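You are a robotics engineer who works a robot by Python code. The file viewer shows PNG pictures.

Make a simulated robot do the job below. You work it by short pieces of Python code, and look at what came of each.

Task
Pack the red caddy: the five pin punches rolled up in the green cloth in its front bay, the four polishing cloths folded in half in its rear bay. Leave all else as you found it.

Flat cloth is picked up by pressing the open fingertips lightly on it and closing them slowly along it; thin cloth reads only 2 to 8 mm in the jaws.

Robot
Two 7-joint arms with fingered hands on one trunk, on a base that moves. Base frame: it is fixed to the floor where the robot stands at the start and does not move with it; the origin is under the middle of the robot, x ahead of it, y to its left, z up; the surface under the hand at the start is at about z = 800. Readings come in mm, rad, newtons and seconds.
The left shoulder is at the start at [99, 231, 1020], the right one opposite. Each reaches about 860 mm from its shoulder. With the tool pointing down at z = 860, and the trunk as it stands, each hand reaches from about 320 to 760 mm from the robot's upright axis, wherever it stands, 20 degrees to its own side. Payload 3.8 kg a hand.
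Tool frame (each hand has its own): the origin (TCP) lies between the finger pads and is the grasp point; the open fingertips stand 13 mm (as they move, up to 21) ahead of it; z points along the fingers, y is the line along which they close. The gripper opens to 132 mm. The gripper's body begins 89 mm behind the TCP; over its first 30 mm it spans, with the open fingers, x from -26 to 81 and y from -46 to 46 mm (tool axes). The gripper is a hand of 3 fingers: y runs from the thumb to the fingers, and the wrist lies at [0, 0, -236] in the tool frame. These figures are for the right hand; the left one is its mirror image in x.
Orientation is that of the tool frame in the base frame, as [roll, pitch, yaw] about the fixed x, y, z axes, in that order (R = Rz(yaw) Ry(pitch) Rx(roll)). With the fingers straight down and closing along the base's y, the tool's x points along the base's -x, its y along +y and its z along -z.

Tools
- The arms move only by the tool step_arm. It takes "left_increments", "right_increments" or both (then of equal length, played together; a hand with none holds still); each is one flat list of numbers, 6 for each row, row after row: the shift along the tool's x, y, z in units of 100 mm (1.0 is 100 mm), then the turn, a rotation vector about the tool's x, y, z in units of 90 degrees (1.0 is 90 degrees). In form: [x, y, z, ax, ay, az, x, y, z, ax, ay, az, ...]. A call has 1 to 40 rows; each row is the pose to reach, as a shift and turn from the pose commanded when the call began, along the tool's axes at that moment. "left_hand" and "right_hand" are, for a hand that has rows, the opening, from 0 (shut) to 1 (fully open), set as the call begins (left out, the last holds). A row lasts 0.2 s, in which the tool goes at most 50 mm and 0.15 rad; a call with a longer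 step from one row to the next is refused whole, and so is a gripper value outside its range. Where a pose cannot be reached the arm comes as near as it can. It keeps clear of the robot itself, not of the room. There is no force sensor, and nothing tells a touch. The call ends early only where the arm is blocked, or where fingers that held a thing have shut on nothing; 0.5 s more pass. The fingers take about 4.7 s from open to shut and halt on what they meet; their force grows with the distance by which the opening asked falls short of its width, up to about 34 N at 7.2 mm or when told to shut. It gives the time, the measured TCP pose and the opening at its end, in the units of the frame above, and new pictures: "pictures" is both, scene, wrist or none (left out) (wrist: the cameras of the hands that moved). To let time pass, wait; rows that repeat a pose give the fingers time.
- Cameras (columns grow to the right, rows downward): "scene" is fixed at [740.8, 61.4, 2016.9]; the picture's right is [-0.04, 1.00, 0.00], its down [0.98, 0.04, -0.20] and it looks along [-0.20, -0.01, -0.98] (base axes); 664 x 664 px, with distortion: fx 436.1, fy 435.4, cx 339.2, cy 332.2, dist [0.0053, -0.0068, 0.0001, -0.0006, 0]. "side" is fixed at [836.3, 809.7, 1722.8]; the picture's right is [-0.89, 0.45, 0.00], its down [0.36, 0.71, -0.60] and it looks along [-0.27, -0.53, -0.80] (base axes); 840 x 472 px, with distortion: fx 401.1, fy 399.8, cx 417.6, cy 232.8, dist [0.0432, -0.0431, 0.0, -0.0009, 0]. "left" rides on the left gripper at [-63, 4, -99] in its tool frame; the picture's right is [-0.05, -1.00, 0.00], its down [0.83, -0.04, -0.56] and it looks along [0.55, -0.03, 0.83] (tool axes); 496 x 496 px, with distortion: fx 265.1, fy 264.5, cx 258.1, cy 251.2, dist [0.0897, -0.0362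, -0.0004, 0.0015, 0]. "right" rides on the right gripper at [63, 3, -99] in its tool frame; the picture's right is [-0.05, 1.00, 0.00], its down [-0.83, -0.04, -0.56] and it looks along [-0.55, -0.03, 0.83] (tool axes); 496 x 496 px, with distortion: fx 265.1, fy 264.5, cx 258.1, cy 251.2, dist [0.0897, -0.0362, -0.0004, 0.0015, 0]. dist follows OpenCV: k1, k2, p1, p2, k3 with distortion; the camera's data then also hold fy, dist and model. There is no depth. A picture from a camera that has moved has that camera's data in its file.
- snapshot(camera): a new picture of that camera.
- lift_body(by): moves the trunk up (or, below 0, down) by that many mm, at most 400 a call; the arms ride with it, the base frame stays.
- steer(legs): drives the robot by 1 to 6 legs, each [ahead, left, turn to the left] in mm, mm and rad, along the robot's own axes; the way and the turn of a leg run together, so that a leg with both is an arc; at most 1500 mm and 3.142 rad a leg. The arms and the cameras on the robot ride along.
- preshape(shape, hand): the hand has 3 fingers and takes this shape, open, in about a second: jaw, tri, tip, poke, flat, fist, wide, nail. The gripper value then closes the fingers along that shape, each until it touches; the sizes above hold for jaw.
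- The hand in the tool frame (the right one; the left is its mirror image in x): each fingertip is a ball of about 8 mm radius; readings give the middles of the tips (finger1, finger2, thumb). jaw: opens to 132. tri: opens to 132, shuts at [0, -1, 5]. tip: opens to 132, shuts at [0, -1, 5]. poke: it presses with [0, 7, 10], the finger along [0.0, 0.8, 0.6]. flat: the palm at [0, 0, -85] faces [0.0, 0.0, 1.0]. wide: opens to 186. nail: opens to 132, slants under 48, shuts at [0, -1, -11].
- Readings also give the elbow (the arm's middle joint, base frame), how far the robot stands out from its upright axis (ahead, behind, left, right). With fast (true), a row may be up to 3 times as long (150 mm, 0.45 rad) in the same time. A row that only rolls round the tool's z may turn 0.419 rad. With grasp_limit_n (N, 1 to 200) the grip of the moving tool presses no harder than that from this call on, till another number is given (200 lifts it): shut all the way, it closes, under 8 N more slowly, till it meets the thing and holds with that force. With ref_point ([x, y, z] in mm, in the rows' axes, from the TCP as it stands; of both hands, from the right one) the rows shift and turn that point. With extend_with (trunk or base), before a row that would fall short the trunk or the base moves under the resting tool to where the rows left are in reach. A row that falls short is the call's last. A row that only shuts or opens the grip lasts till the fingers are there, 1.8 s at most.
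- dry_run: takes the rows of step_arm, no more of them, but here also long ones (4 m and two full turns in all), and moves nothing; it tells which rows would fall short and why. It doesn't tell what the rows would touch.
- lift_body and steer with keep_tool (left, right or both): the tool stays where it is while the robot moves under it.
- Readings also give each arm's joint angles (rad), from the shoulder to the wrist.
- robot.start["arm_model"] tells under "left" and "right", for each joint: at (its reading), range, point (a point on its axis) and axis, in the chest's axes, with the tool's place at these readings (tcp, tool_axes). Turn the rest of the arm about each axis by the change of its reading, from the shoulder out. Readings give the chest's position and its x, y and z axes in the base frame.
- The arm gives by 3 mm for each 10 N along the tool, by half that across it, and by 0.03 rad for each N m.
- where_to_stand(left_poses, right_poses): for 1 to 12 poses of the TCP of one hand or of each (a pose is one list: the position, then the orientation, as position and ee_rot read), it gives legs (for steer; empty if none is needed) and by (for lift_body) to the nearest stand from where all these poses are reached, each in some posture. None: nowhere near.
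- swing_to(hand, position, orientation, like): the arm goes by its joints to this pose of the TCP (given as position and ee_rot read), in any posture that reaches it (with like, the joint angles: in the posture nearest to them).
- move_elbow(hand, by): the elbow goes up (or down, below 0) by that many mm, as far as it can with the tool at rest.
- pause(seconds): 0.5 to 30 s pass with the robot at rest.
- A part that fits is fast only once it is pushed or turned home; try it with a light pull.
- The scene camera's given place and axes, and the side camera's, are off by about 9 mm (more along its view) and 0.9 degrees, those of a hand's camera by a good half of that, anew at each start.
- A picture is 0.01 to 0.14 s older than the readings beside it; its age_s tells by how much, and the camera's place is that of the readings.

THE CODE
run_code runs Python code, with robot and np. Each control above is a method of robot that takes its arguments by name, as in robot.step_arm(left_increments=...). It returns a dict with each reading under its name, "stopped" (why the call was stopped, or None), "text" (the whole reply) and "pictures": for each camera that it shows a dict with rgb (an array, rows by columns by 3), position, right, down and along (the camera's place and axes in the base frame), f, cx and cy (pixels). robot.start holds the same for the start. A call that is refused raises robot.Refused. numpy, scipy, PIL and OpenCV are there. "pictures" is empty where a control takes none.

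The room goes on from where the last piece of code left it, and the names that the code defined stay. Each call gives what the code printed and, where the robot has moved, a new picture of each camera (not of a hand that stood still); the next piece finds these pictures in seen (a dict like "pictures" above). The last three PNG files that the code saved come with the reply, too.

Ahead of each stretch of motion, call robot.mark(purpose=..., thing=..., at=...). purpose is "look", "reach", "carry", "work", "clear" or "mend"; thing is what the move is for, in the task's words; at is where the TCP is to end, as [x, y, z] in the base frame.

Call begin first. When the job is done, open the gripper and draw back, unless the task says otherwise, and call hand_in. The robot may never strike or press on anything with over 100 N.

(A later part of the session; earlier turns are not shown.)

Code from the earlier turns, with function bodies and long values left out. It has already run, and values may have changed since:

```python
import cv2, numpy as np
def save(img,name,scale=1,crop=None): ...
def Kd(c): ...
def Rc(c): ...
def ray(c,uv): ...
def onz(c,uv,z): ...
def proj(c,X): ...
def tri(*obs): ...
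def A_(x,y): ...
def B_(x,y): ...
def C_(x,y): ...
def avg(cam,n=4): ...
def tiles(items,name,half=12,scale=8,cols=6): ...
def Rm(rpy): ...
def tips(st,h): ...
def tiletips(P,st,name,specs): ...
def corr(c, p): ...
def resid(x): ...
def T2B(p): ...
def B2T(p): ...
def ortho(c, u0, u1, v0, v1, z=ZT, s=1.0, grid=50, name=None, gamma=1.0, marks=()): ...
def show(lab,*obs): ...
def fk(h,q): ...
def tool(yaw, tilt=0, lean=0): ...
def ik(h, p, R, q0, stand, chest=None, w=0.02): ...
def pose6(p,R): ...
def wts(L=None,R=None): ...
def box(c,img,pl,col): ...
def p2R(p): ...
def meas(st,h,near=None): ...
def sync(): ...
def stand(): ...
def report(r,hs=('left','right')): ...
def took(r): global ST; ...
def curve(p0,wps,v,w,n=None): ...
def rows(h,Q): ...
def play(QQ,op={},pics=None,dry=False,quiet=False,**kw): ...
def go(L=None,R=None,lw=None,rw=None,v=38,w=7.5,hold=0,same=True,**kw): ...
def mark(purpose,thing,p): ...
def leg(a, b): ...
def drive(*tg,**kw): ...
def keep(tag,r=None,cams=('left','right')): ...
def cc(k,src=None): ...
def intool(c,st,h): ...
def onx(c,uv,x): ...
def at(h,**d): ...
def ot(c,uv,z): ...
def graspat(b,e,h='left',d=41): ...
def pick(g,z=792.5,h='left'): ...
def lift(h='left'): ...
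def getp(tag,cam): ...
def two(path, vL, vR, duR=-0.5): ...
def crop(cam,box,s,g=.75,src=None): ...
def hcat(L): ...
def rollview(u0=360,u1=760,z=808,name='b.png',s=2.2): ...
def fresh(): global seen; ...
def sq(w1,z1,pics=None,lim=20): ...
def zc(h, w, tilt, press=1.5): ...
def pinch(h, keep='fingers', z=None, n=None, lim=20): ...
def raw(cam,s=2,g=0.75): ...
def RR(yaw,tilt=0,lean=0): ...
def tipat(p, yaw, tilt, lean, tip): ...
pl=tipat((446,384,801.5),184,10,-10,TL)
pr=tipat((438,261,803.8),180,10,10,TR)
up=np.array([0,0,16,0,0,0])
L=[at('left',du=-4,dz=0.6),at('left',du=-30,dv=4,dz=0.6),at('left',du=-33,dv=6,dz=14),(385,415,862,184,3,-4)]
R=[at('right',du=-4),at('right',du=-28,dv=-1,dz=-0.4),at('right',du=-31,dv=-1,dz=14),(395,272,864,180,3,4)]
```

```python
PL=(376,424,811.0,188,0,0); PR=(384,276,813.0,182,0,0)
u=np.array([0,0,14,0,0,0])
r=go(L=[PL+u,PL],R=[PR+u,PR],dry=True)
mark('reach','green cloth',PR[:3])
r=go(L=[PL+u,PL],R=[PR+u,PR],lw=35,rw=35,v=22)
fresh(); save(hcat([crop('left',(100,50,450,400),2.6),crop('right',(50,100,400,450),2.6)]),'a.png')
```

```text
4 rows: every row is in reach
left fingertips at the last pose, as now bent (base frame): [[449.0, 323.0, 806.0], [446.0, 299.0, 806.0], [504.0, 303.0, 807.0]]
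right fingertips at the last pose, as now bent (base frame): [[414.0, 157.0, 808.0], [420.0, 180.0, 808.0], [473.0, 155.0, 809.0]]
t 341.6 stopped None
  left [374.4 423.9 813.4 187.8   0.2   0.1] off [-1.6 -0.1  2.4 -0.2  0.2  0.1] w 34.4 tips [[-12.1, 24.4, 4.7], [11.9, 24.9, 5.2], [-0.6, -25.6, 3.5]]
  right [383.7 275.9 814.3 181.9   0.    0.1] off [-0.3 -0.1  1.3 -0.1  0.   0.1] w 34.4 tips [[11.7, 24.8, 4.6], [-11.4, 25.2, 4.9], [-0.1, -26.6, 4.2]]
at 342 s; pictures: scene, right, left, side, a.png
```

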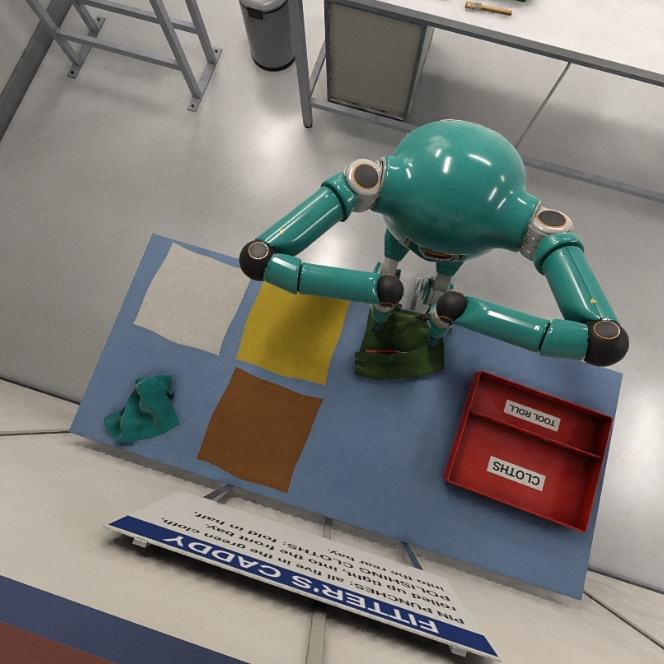

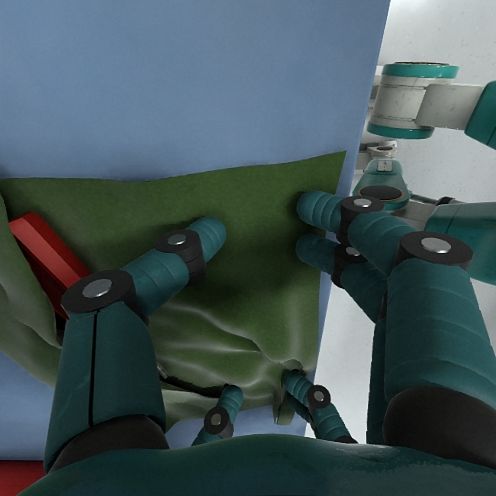

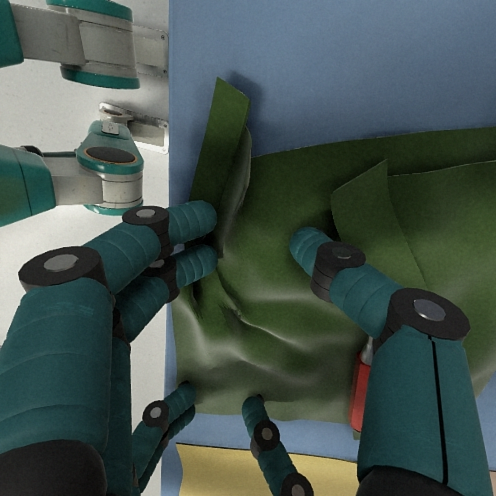

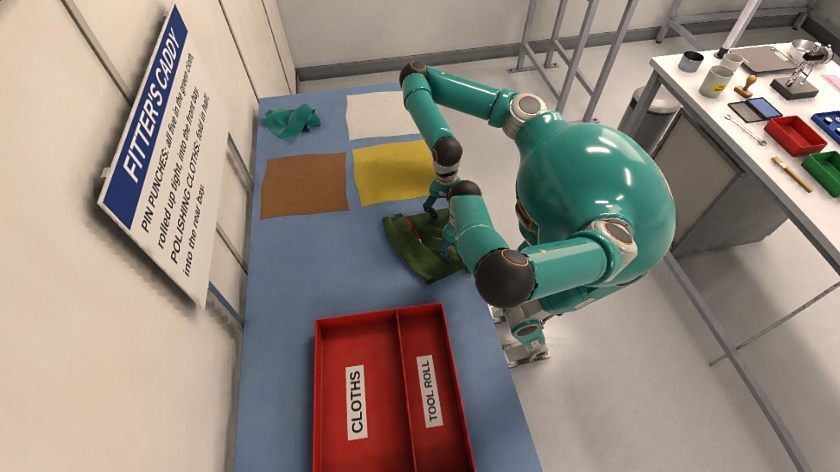

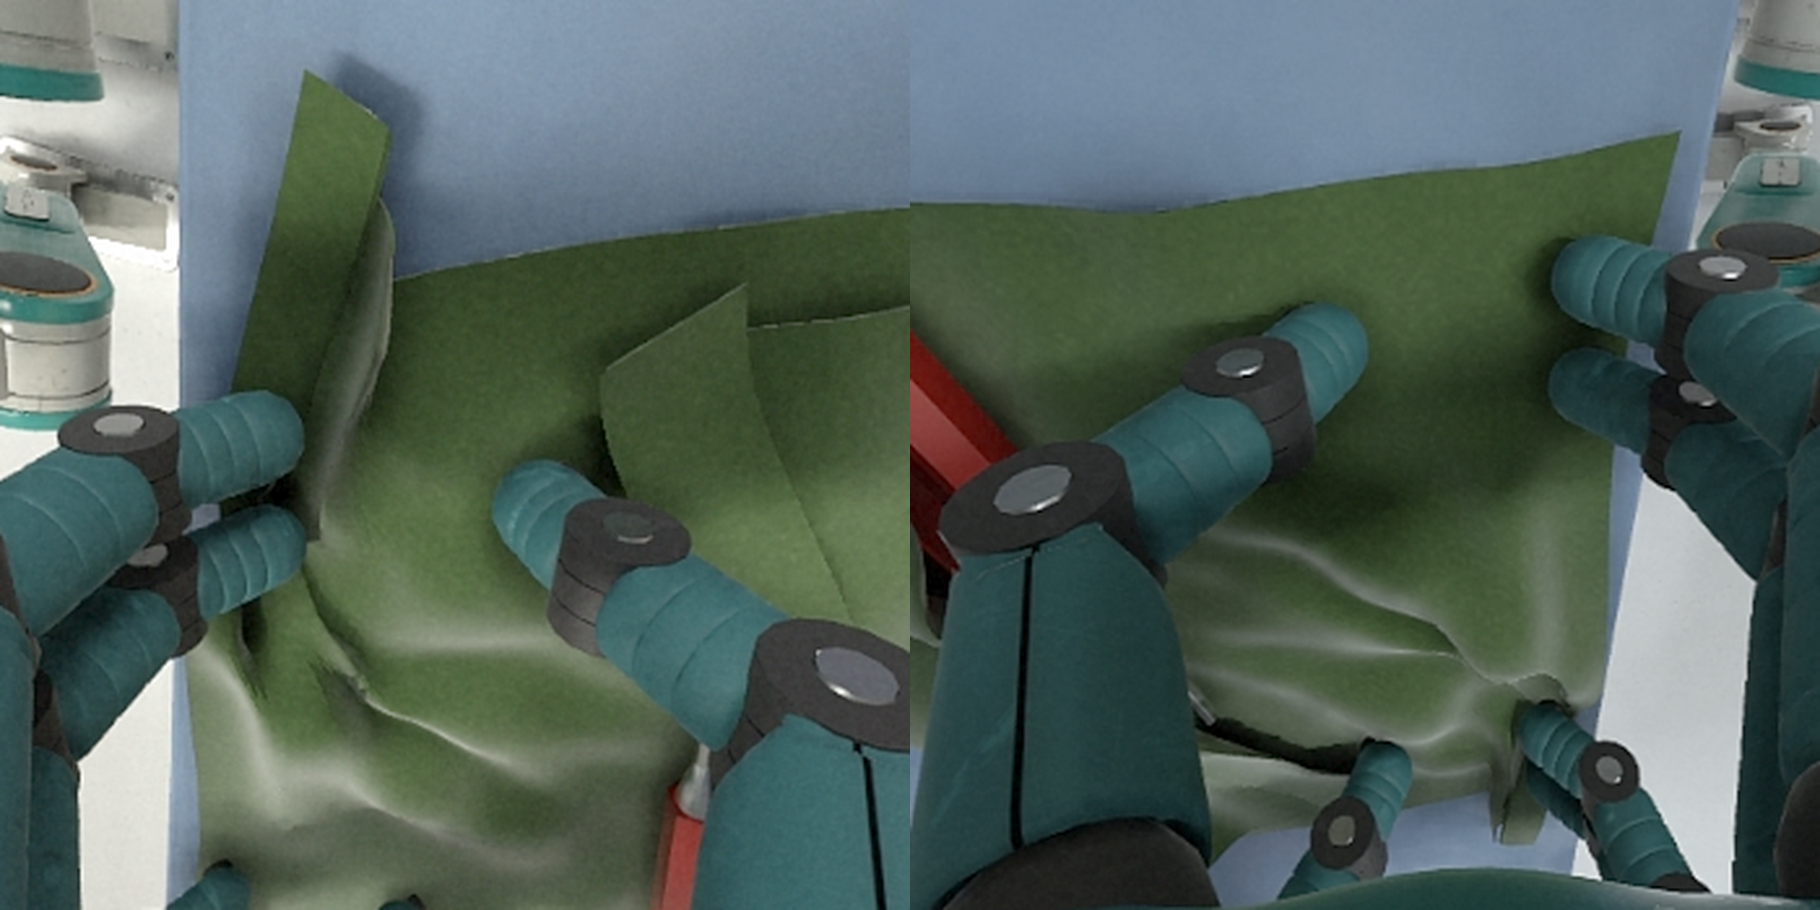

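```python
mark('work','green cloth',(400,276,813))
r=play({'left':pinch('left','thumb',z=811.4),'right':pinch('right','thumb',z=812.8)},{'left':0,'right':0},grasp_limit_n=25)
mark('work','green cloth',(462,276,884))
r=go(L=[at('left',du=4,dz=16),(432,428,856,190,0,0)],R=[at('right',du=6,dz=22),(462,276,880,186,0,0)],v=20)
fresh(); save(hcat([crop('left',(50,50,496,496),2),crop('right',(0,50,446,496),2)]),'a.png'); rollview(330,620)
```

```text
t 343.9 stopped None
  left [391.7 424.9 814.1 187.8   0.1  -0.2] off [-1.3 -1.5  2.7 -0.2  0.1 -0.2] w 0.0 tips [[-11.4, 8.4, 5.2], [11.5, 8.8, 5.7], [0.3, -5.4, 5.0]]
  right [400.5 277.1 815.5 181.9   0.    0.2] off [-0.7  0.5  2.7 -0.1  0.   0.2] w 0.0 tips [[12.1, 7.1, 6.1], [-11.9, 7.2, 5.7], [0.1, -7.6, 4.8]]
t 345.9 stopped None
  left [430.7 428.4 855.2 189.9   0.1  -0. ] off [-1.3  0.4 -0.8 -0.1  0.1 -0. ] w 0.0 tips [[-11.7, 6.0, 4.0], [12.3, 6.3, 4.5], [0.3, -4.5, 4.2]]
  right [462.5 276.2 880.4 186.1  -0.3   0. ] off [ 0.5  0.2  0.4  0.1 -0.3  0. ] w 0.0 tips [[11.5, 5.4, 5.2], [-11.5, 4.3, 4.2], [-0.6, -2.6, 2.9]]
at 346 s; pictures: scene, right, left, side, a.png, b.png
```

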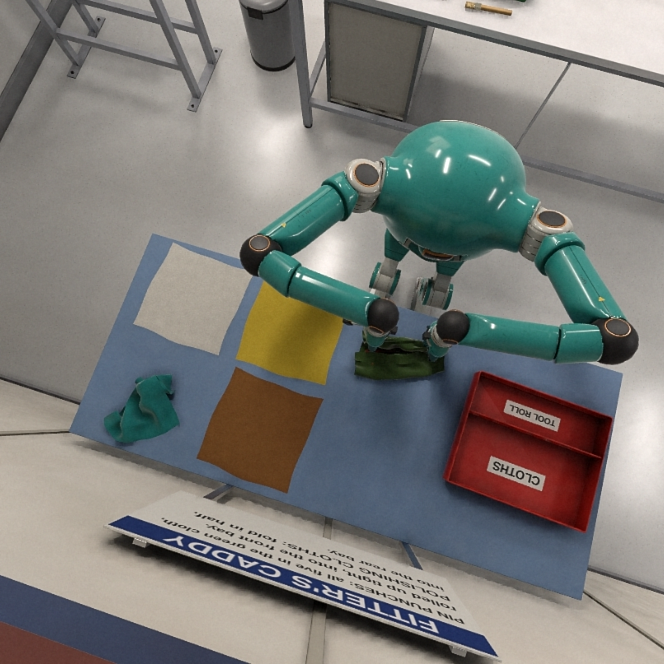

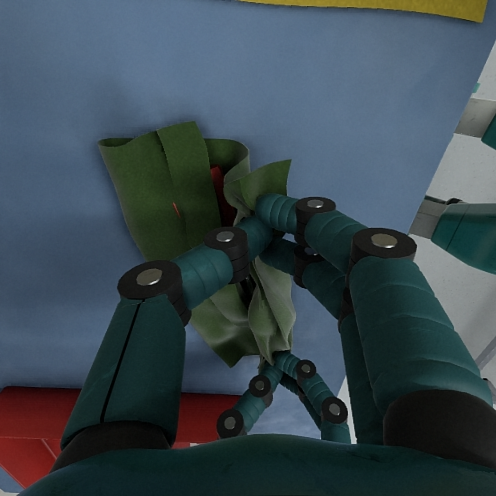

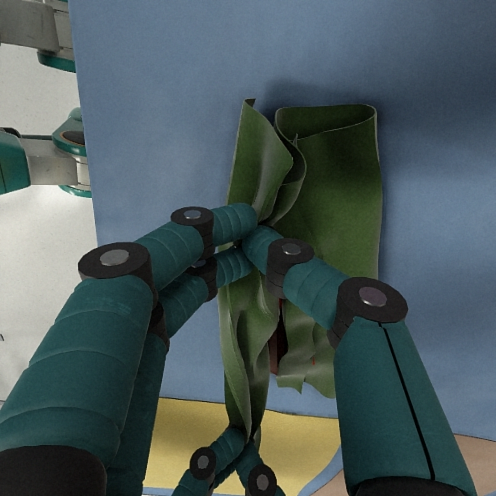

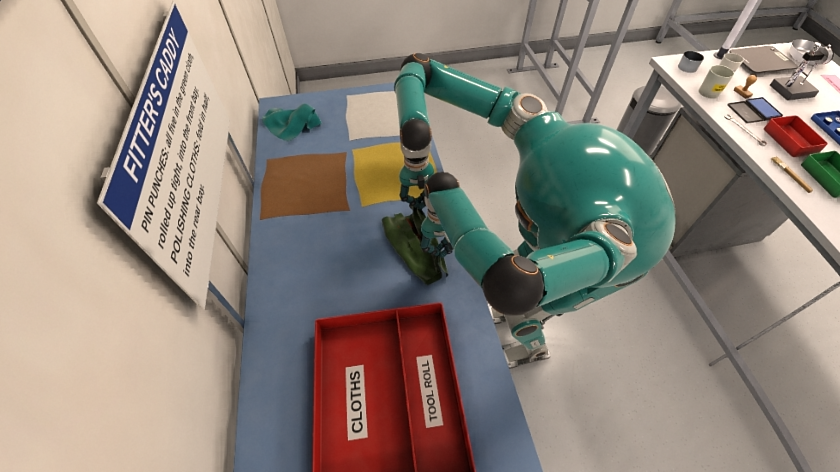

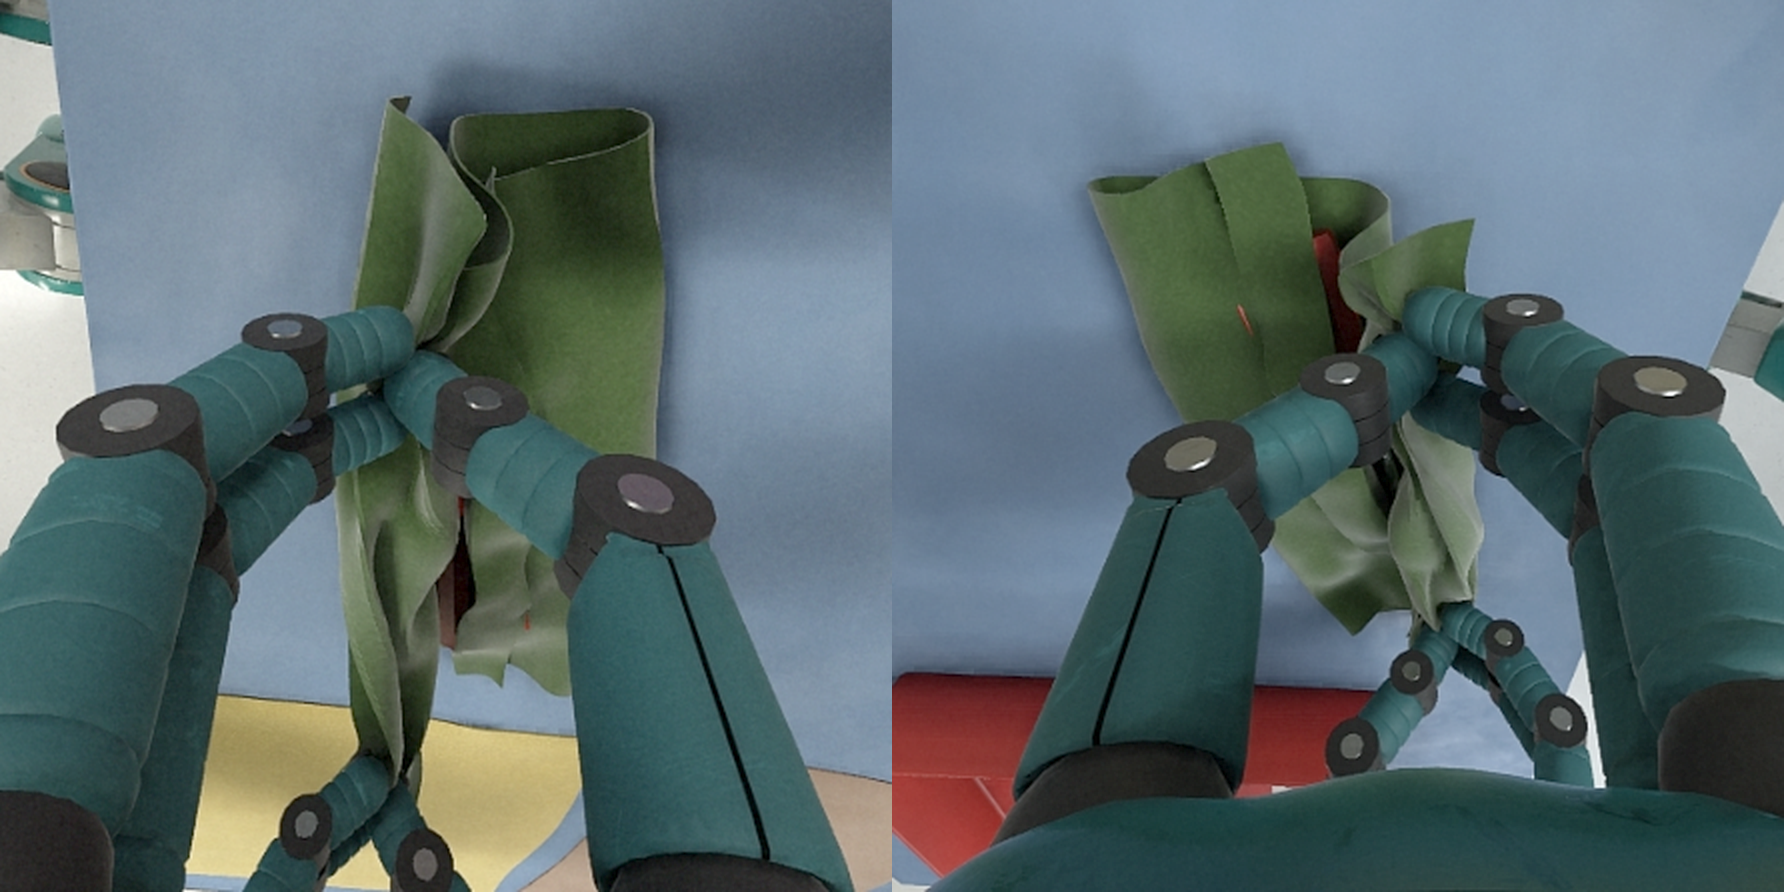

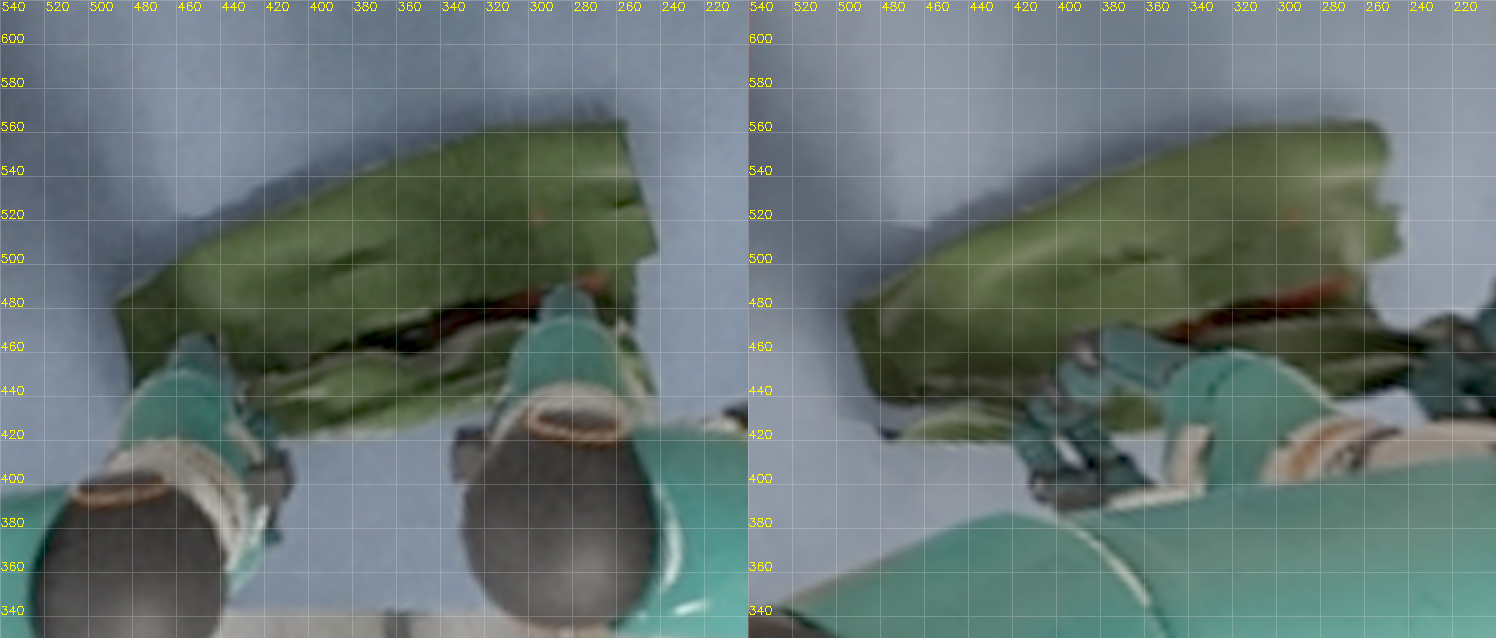

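```python
mark('work','green cloth',(490,279,904))
r=go(L=[(458,433,884,191,0,0)],R=[(490,279,904,189,0,0)],v=12)
fresh(); save(hcat([crop('left',(100,50,450,400),2.6),crop('right',(50,50,400,400),2.6)]),'a.png'); rollview(380,620)
```

```text
t 347.7 stopped None
  left [456.6 433.  883.6 190.8   0.1  -0.1] off [-1.4  0.  -0.4 -0.2  0.1 -0.1] w 0.0 tips [[-11.7, 6.0, 4.0], [12.3, 6.3, 4.5], [0.2, -3.6, 3.2]]
  right [490.6 278.9 904.1 188.8  -0.    0. ] off [ 0.6 -0.1  0.1 -0.2 -0.   0. ] w 0.0 tips [[11.5, 5.4, 5.2], [-11.5, 4.3, 4.2], [-0.6, -2.6, 2.9]]
at 348 s; pictures: scene, right, left, side, a.png, b.png
```

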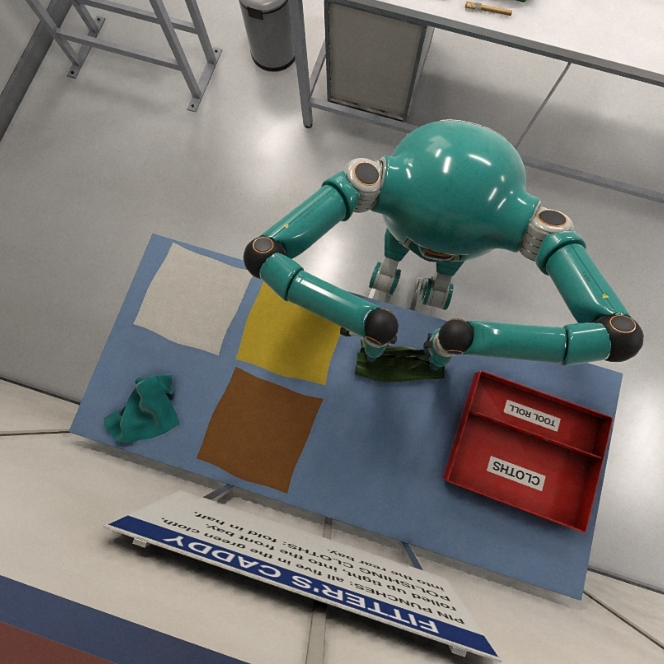

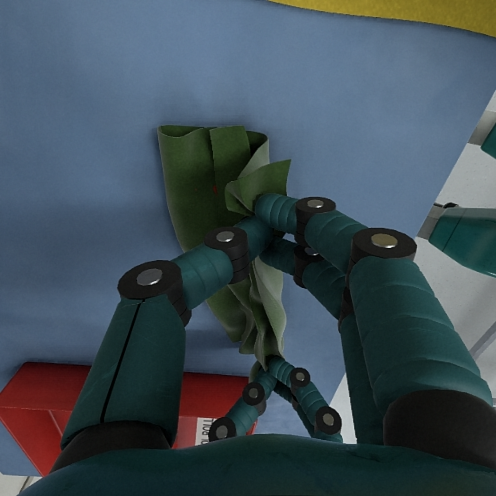

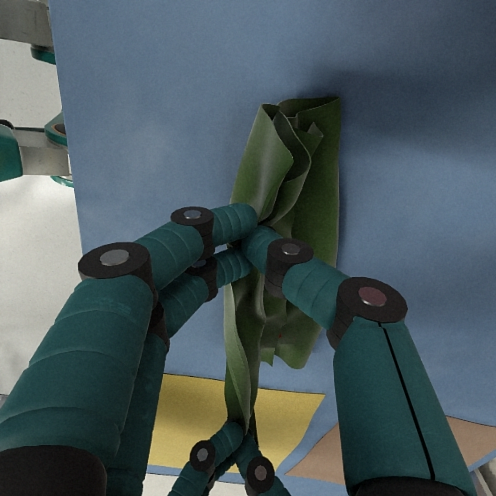

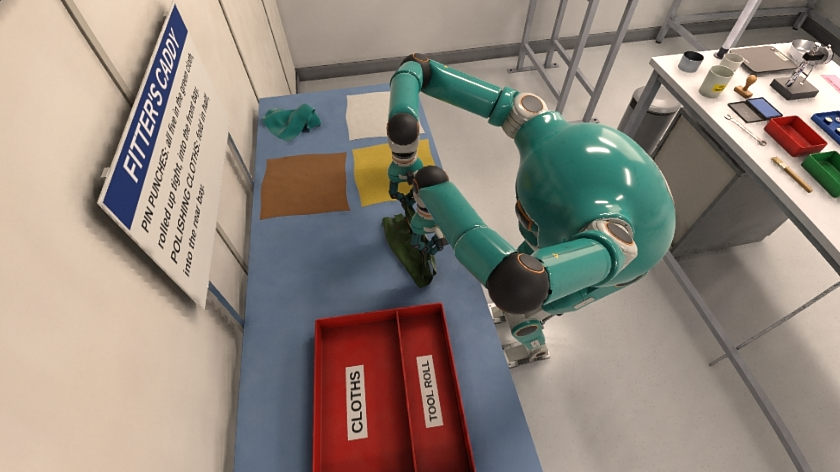

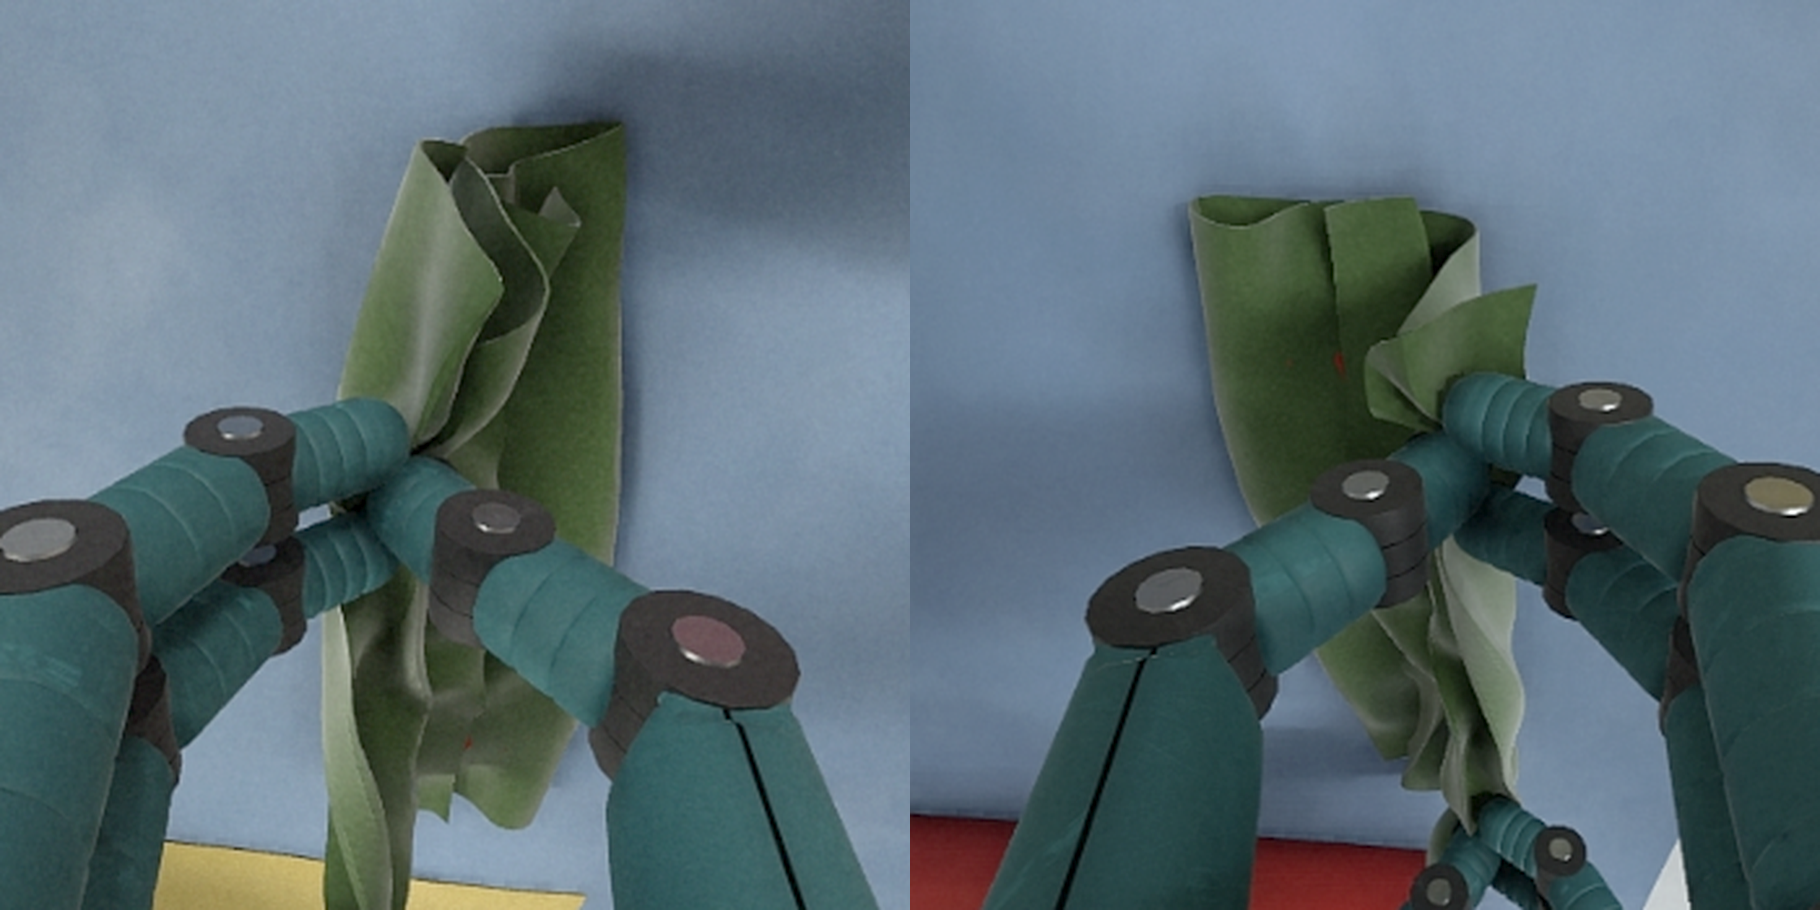

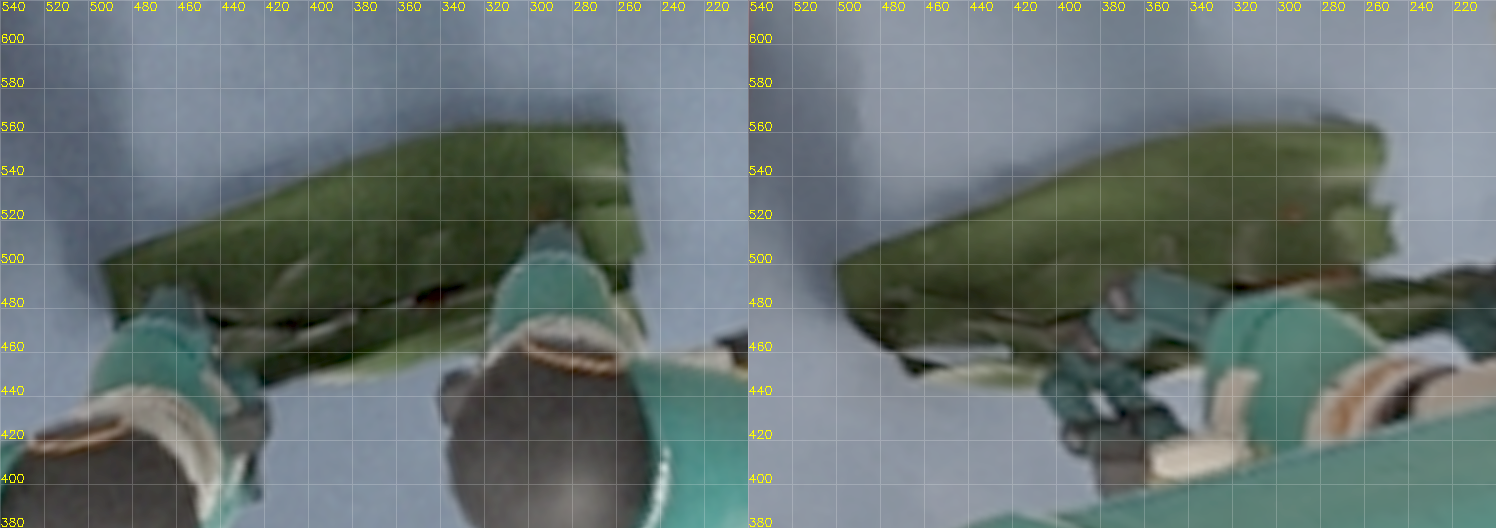

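```python
mark('work','green cloth',(505,278,922))
r=go(L=[(474,434,890,190,0,0)],R=[(505,278,922,188,0,0)],v=10)
fresh(); save(hcat([crop('left',(150,50,400,400),2.8),crop('right',(100,50,350,400),2.8)]),'a.png'); rollview(400,620)
```

```text
t 349.1 stopped None
  left [472.6 434.1 889.2 190.3   0.1  -0.1] off [-1.4  0.1 -0.8  0.3  0.1 -0.1] w 0.0 tips [[-11.7, 6.0, 4.0], [12.3, 6.3, 4.5], [0.2, -3.6, 3.2]]
  right [505.4 278.2 922.3 188.4   0.1  -0. ] off [ 0.4  0.2  0.3  0.4  0.1 -0. ] w 0.0 tips [[11.5, 5.4, 5.2], [-11.5, 4.3, 4.2], [-0.6, -2.6, 2.9]]
at 349 s; pictures: scene, right, left, side, a.png, b.png
```

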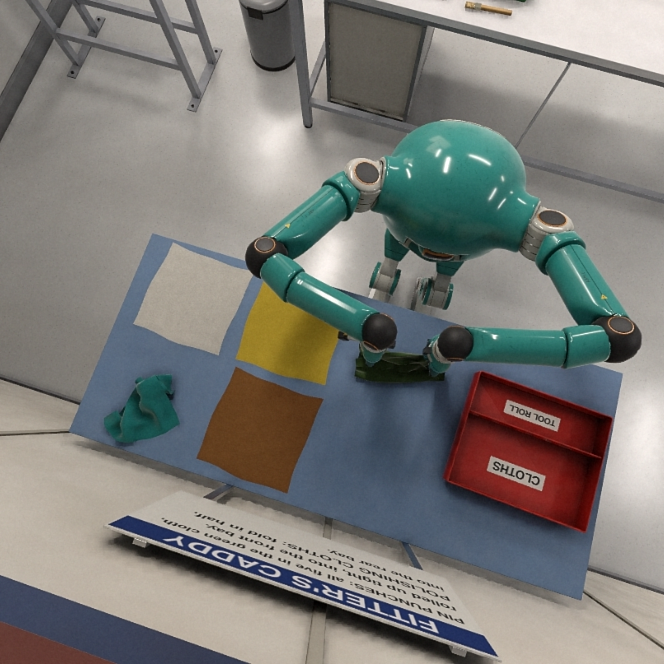

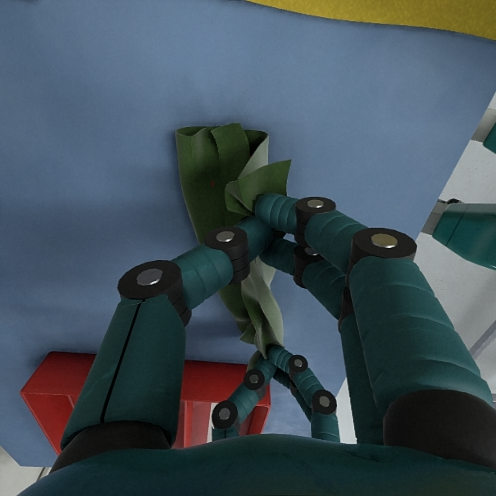

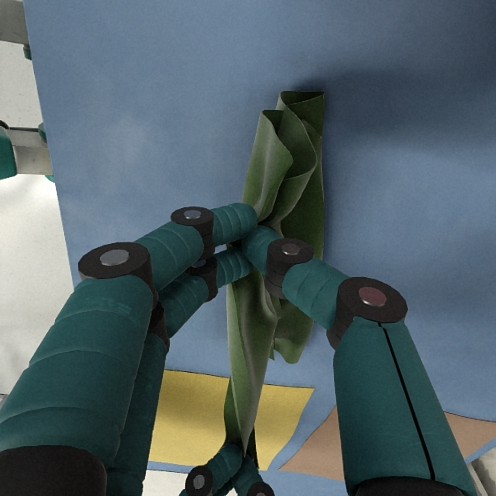

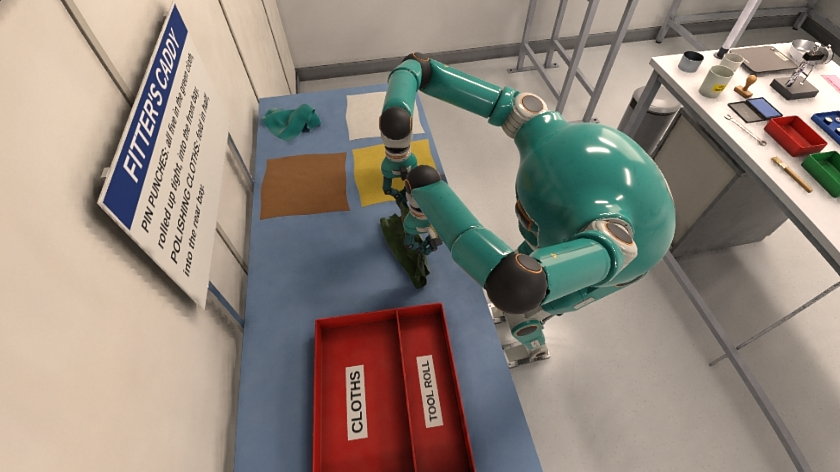

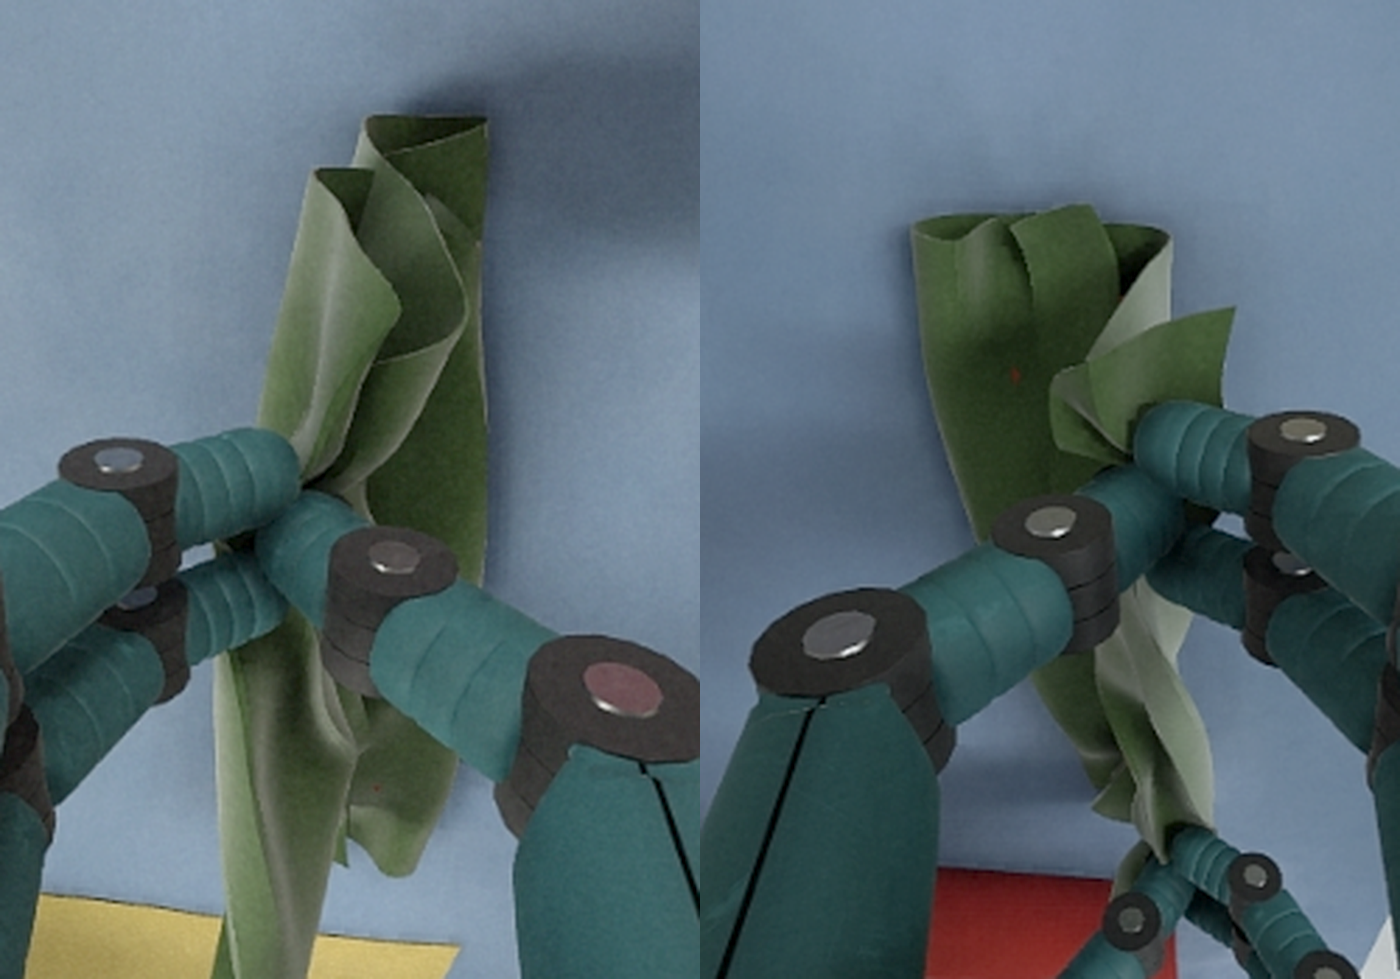

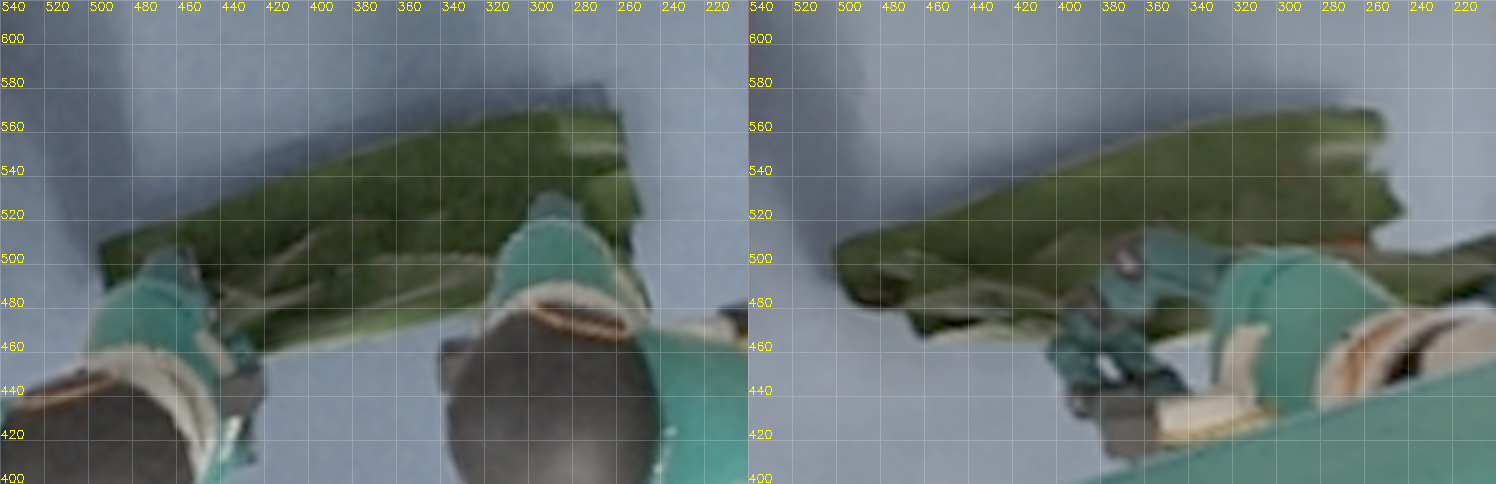

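```python
cr,cl=cc('right'),cc('left')
X,res=tri((cr,(100+316/2.8,50+375/2.8)),(cl,(150+377/2.8,50+788/2.8))); print(B2T(X).round(1),res)
save(hcat([ortho(cr,440,600,230,400,z=810,s=5,grid=20,gamma=.65),ortho(cl,440,600,330,510,z=810,s=5,grid=20,gamma=.65)]),'c.png')
```

```text
[538.8 295.  811.8] [3.7 3.7]
at 349 s; pictures: c.png
```

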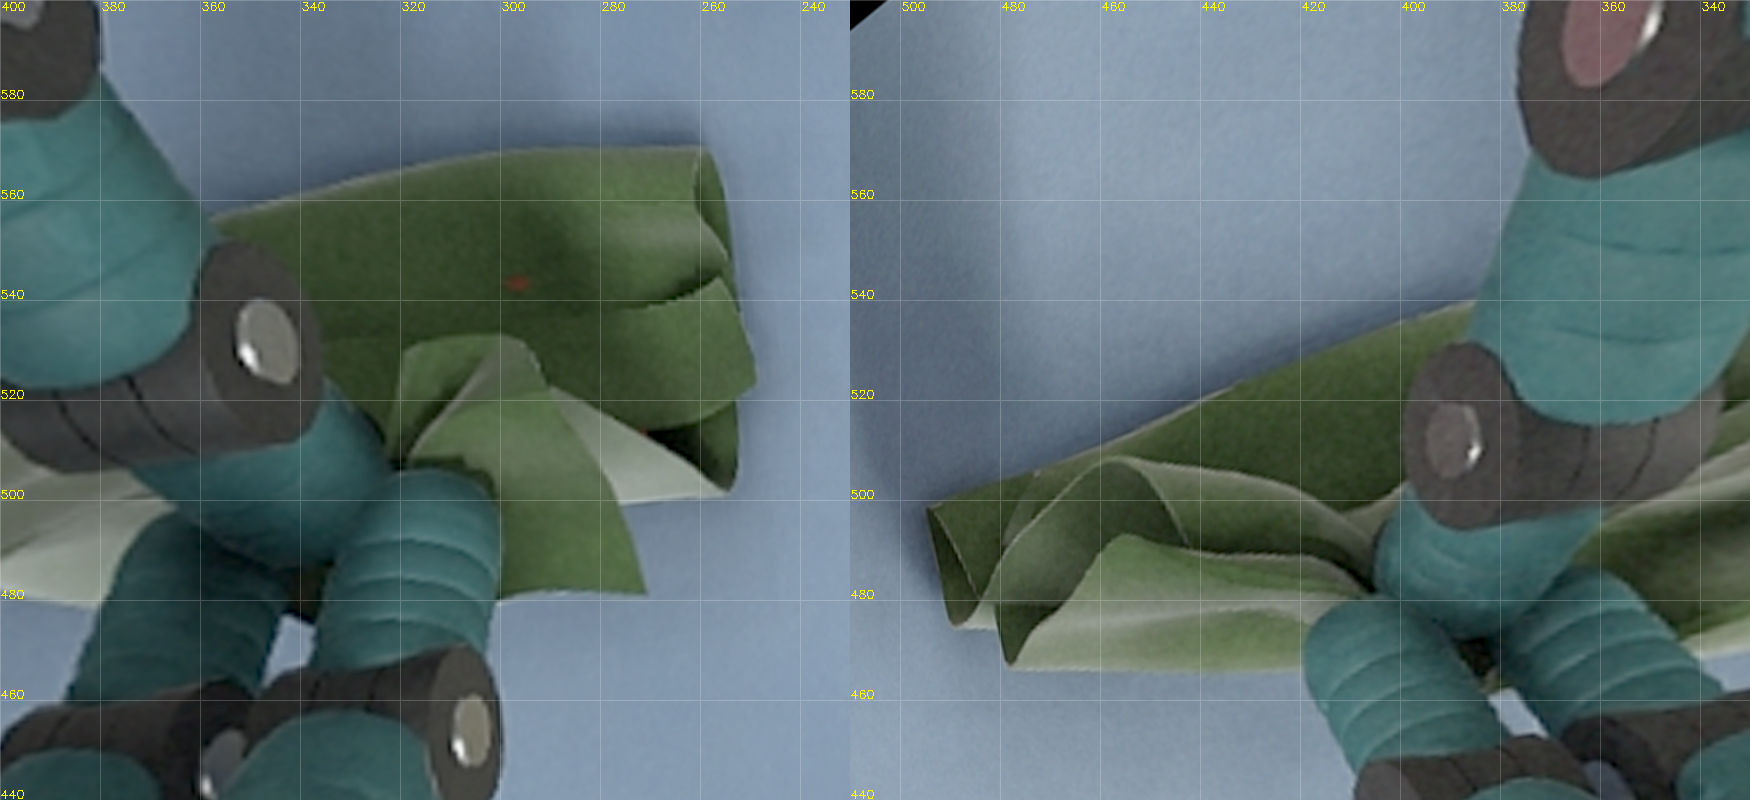

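```python
mark('work','green cloth',(512,280,939))
r=go(L=[(480,434,897,190,0,0)],R=[(512,280,939,188,0,0)],v=9)
fresh(); cr,cl=cc('right'),cc('left')
save(hcat([ortho(cr,440,600,230,400,z=810,s=5,grid=20,gamma=.65),ortho(cl,440,600,330,510,z=810,s=5,grid=20,gamma=.65)]),'c.png'); rollview(420,620)
```

```text
t 350.4 stopped None
  left [478.6 434.1 896.6 190.3   0.1  -0.1] off [-1.4  0.1 -0.4  0.3  0.1 -0.1] w 0.0 tips [[-11.7, 6.0, 4.0], [12.3, 6.3, 4.5], [0.2, -3.6, 3.2]]
  right [512.4 280.3 938.7 188.4   0.1  -0. ] off [ 0.4  0.3 -0.3  0.4  0.1 -0. ] w 0.0 tips [[11.5, 5.4, 5.2], [-11.5, 4.3, 4.2], [-0.6, -2.6, 2.9]]
at 351 s; pictures: scene, right, left, side, c.png, b.png
```

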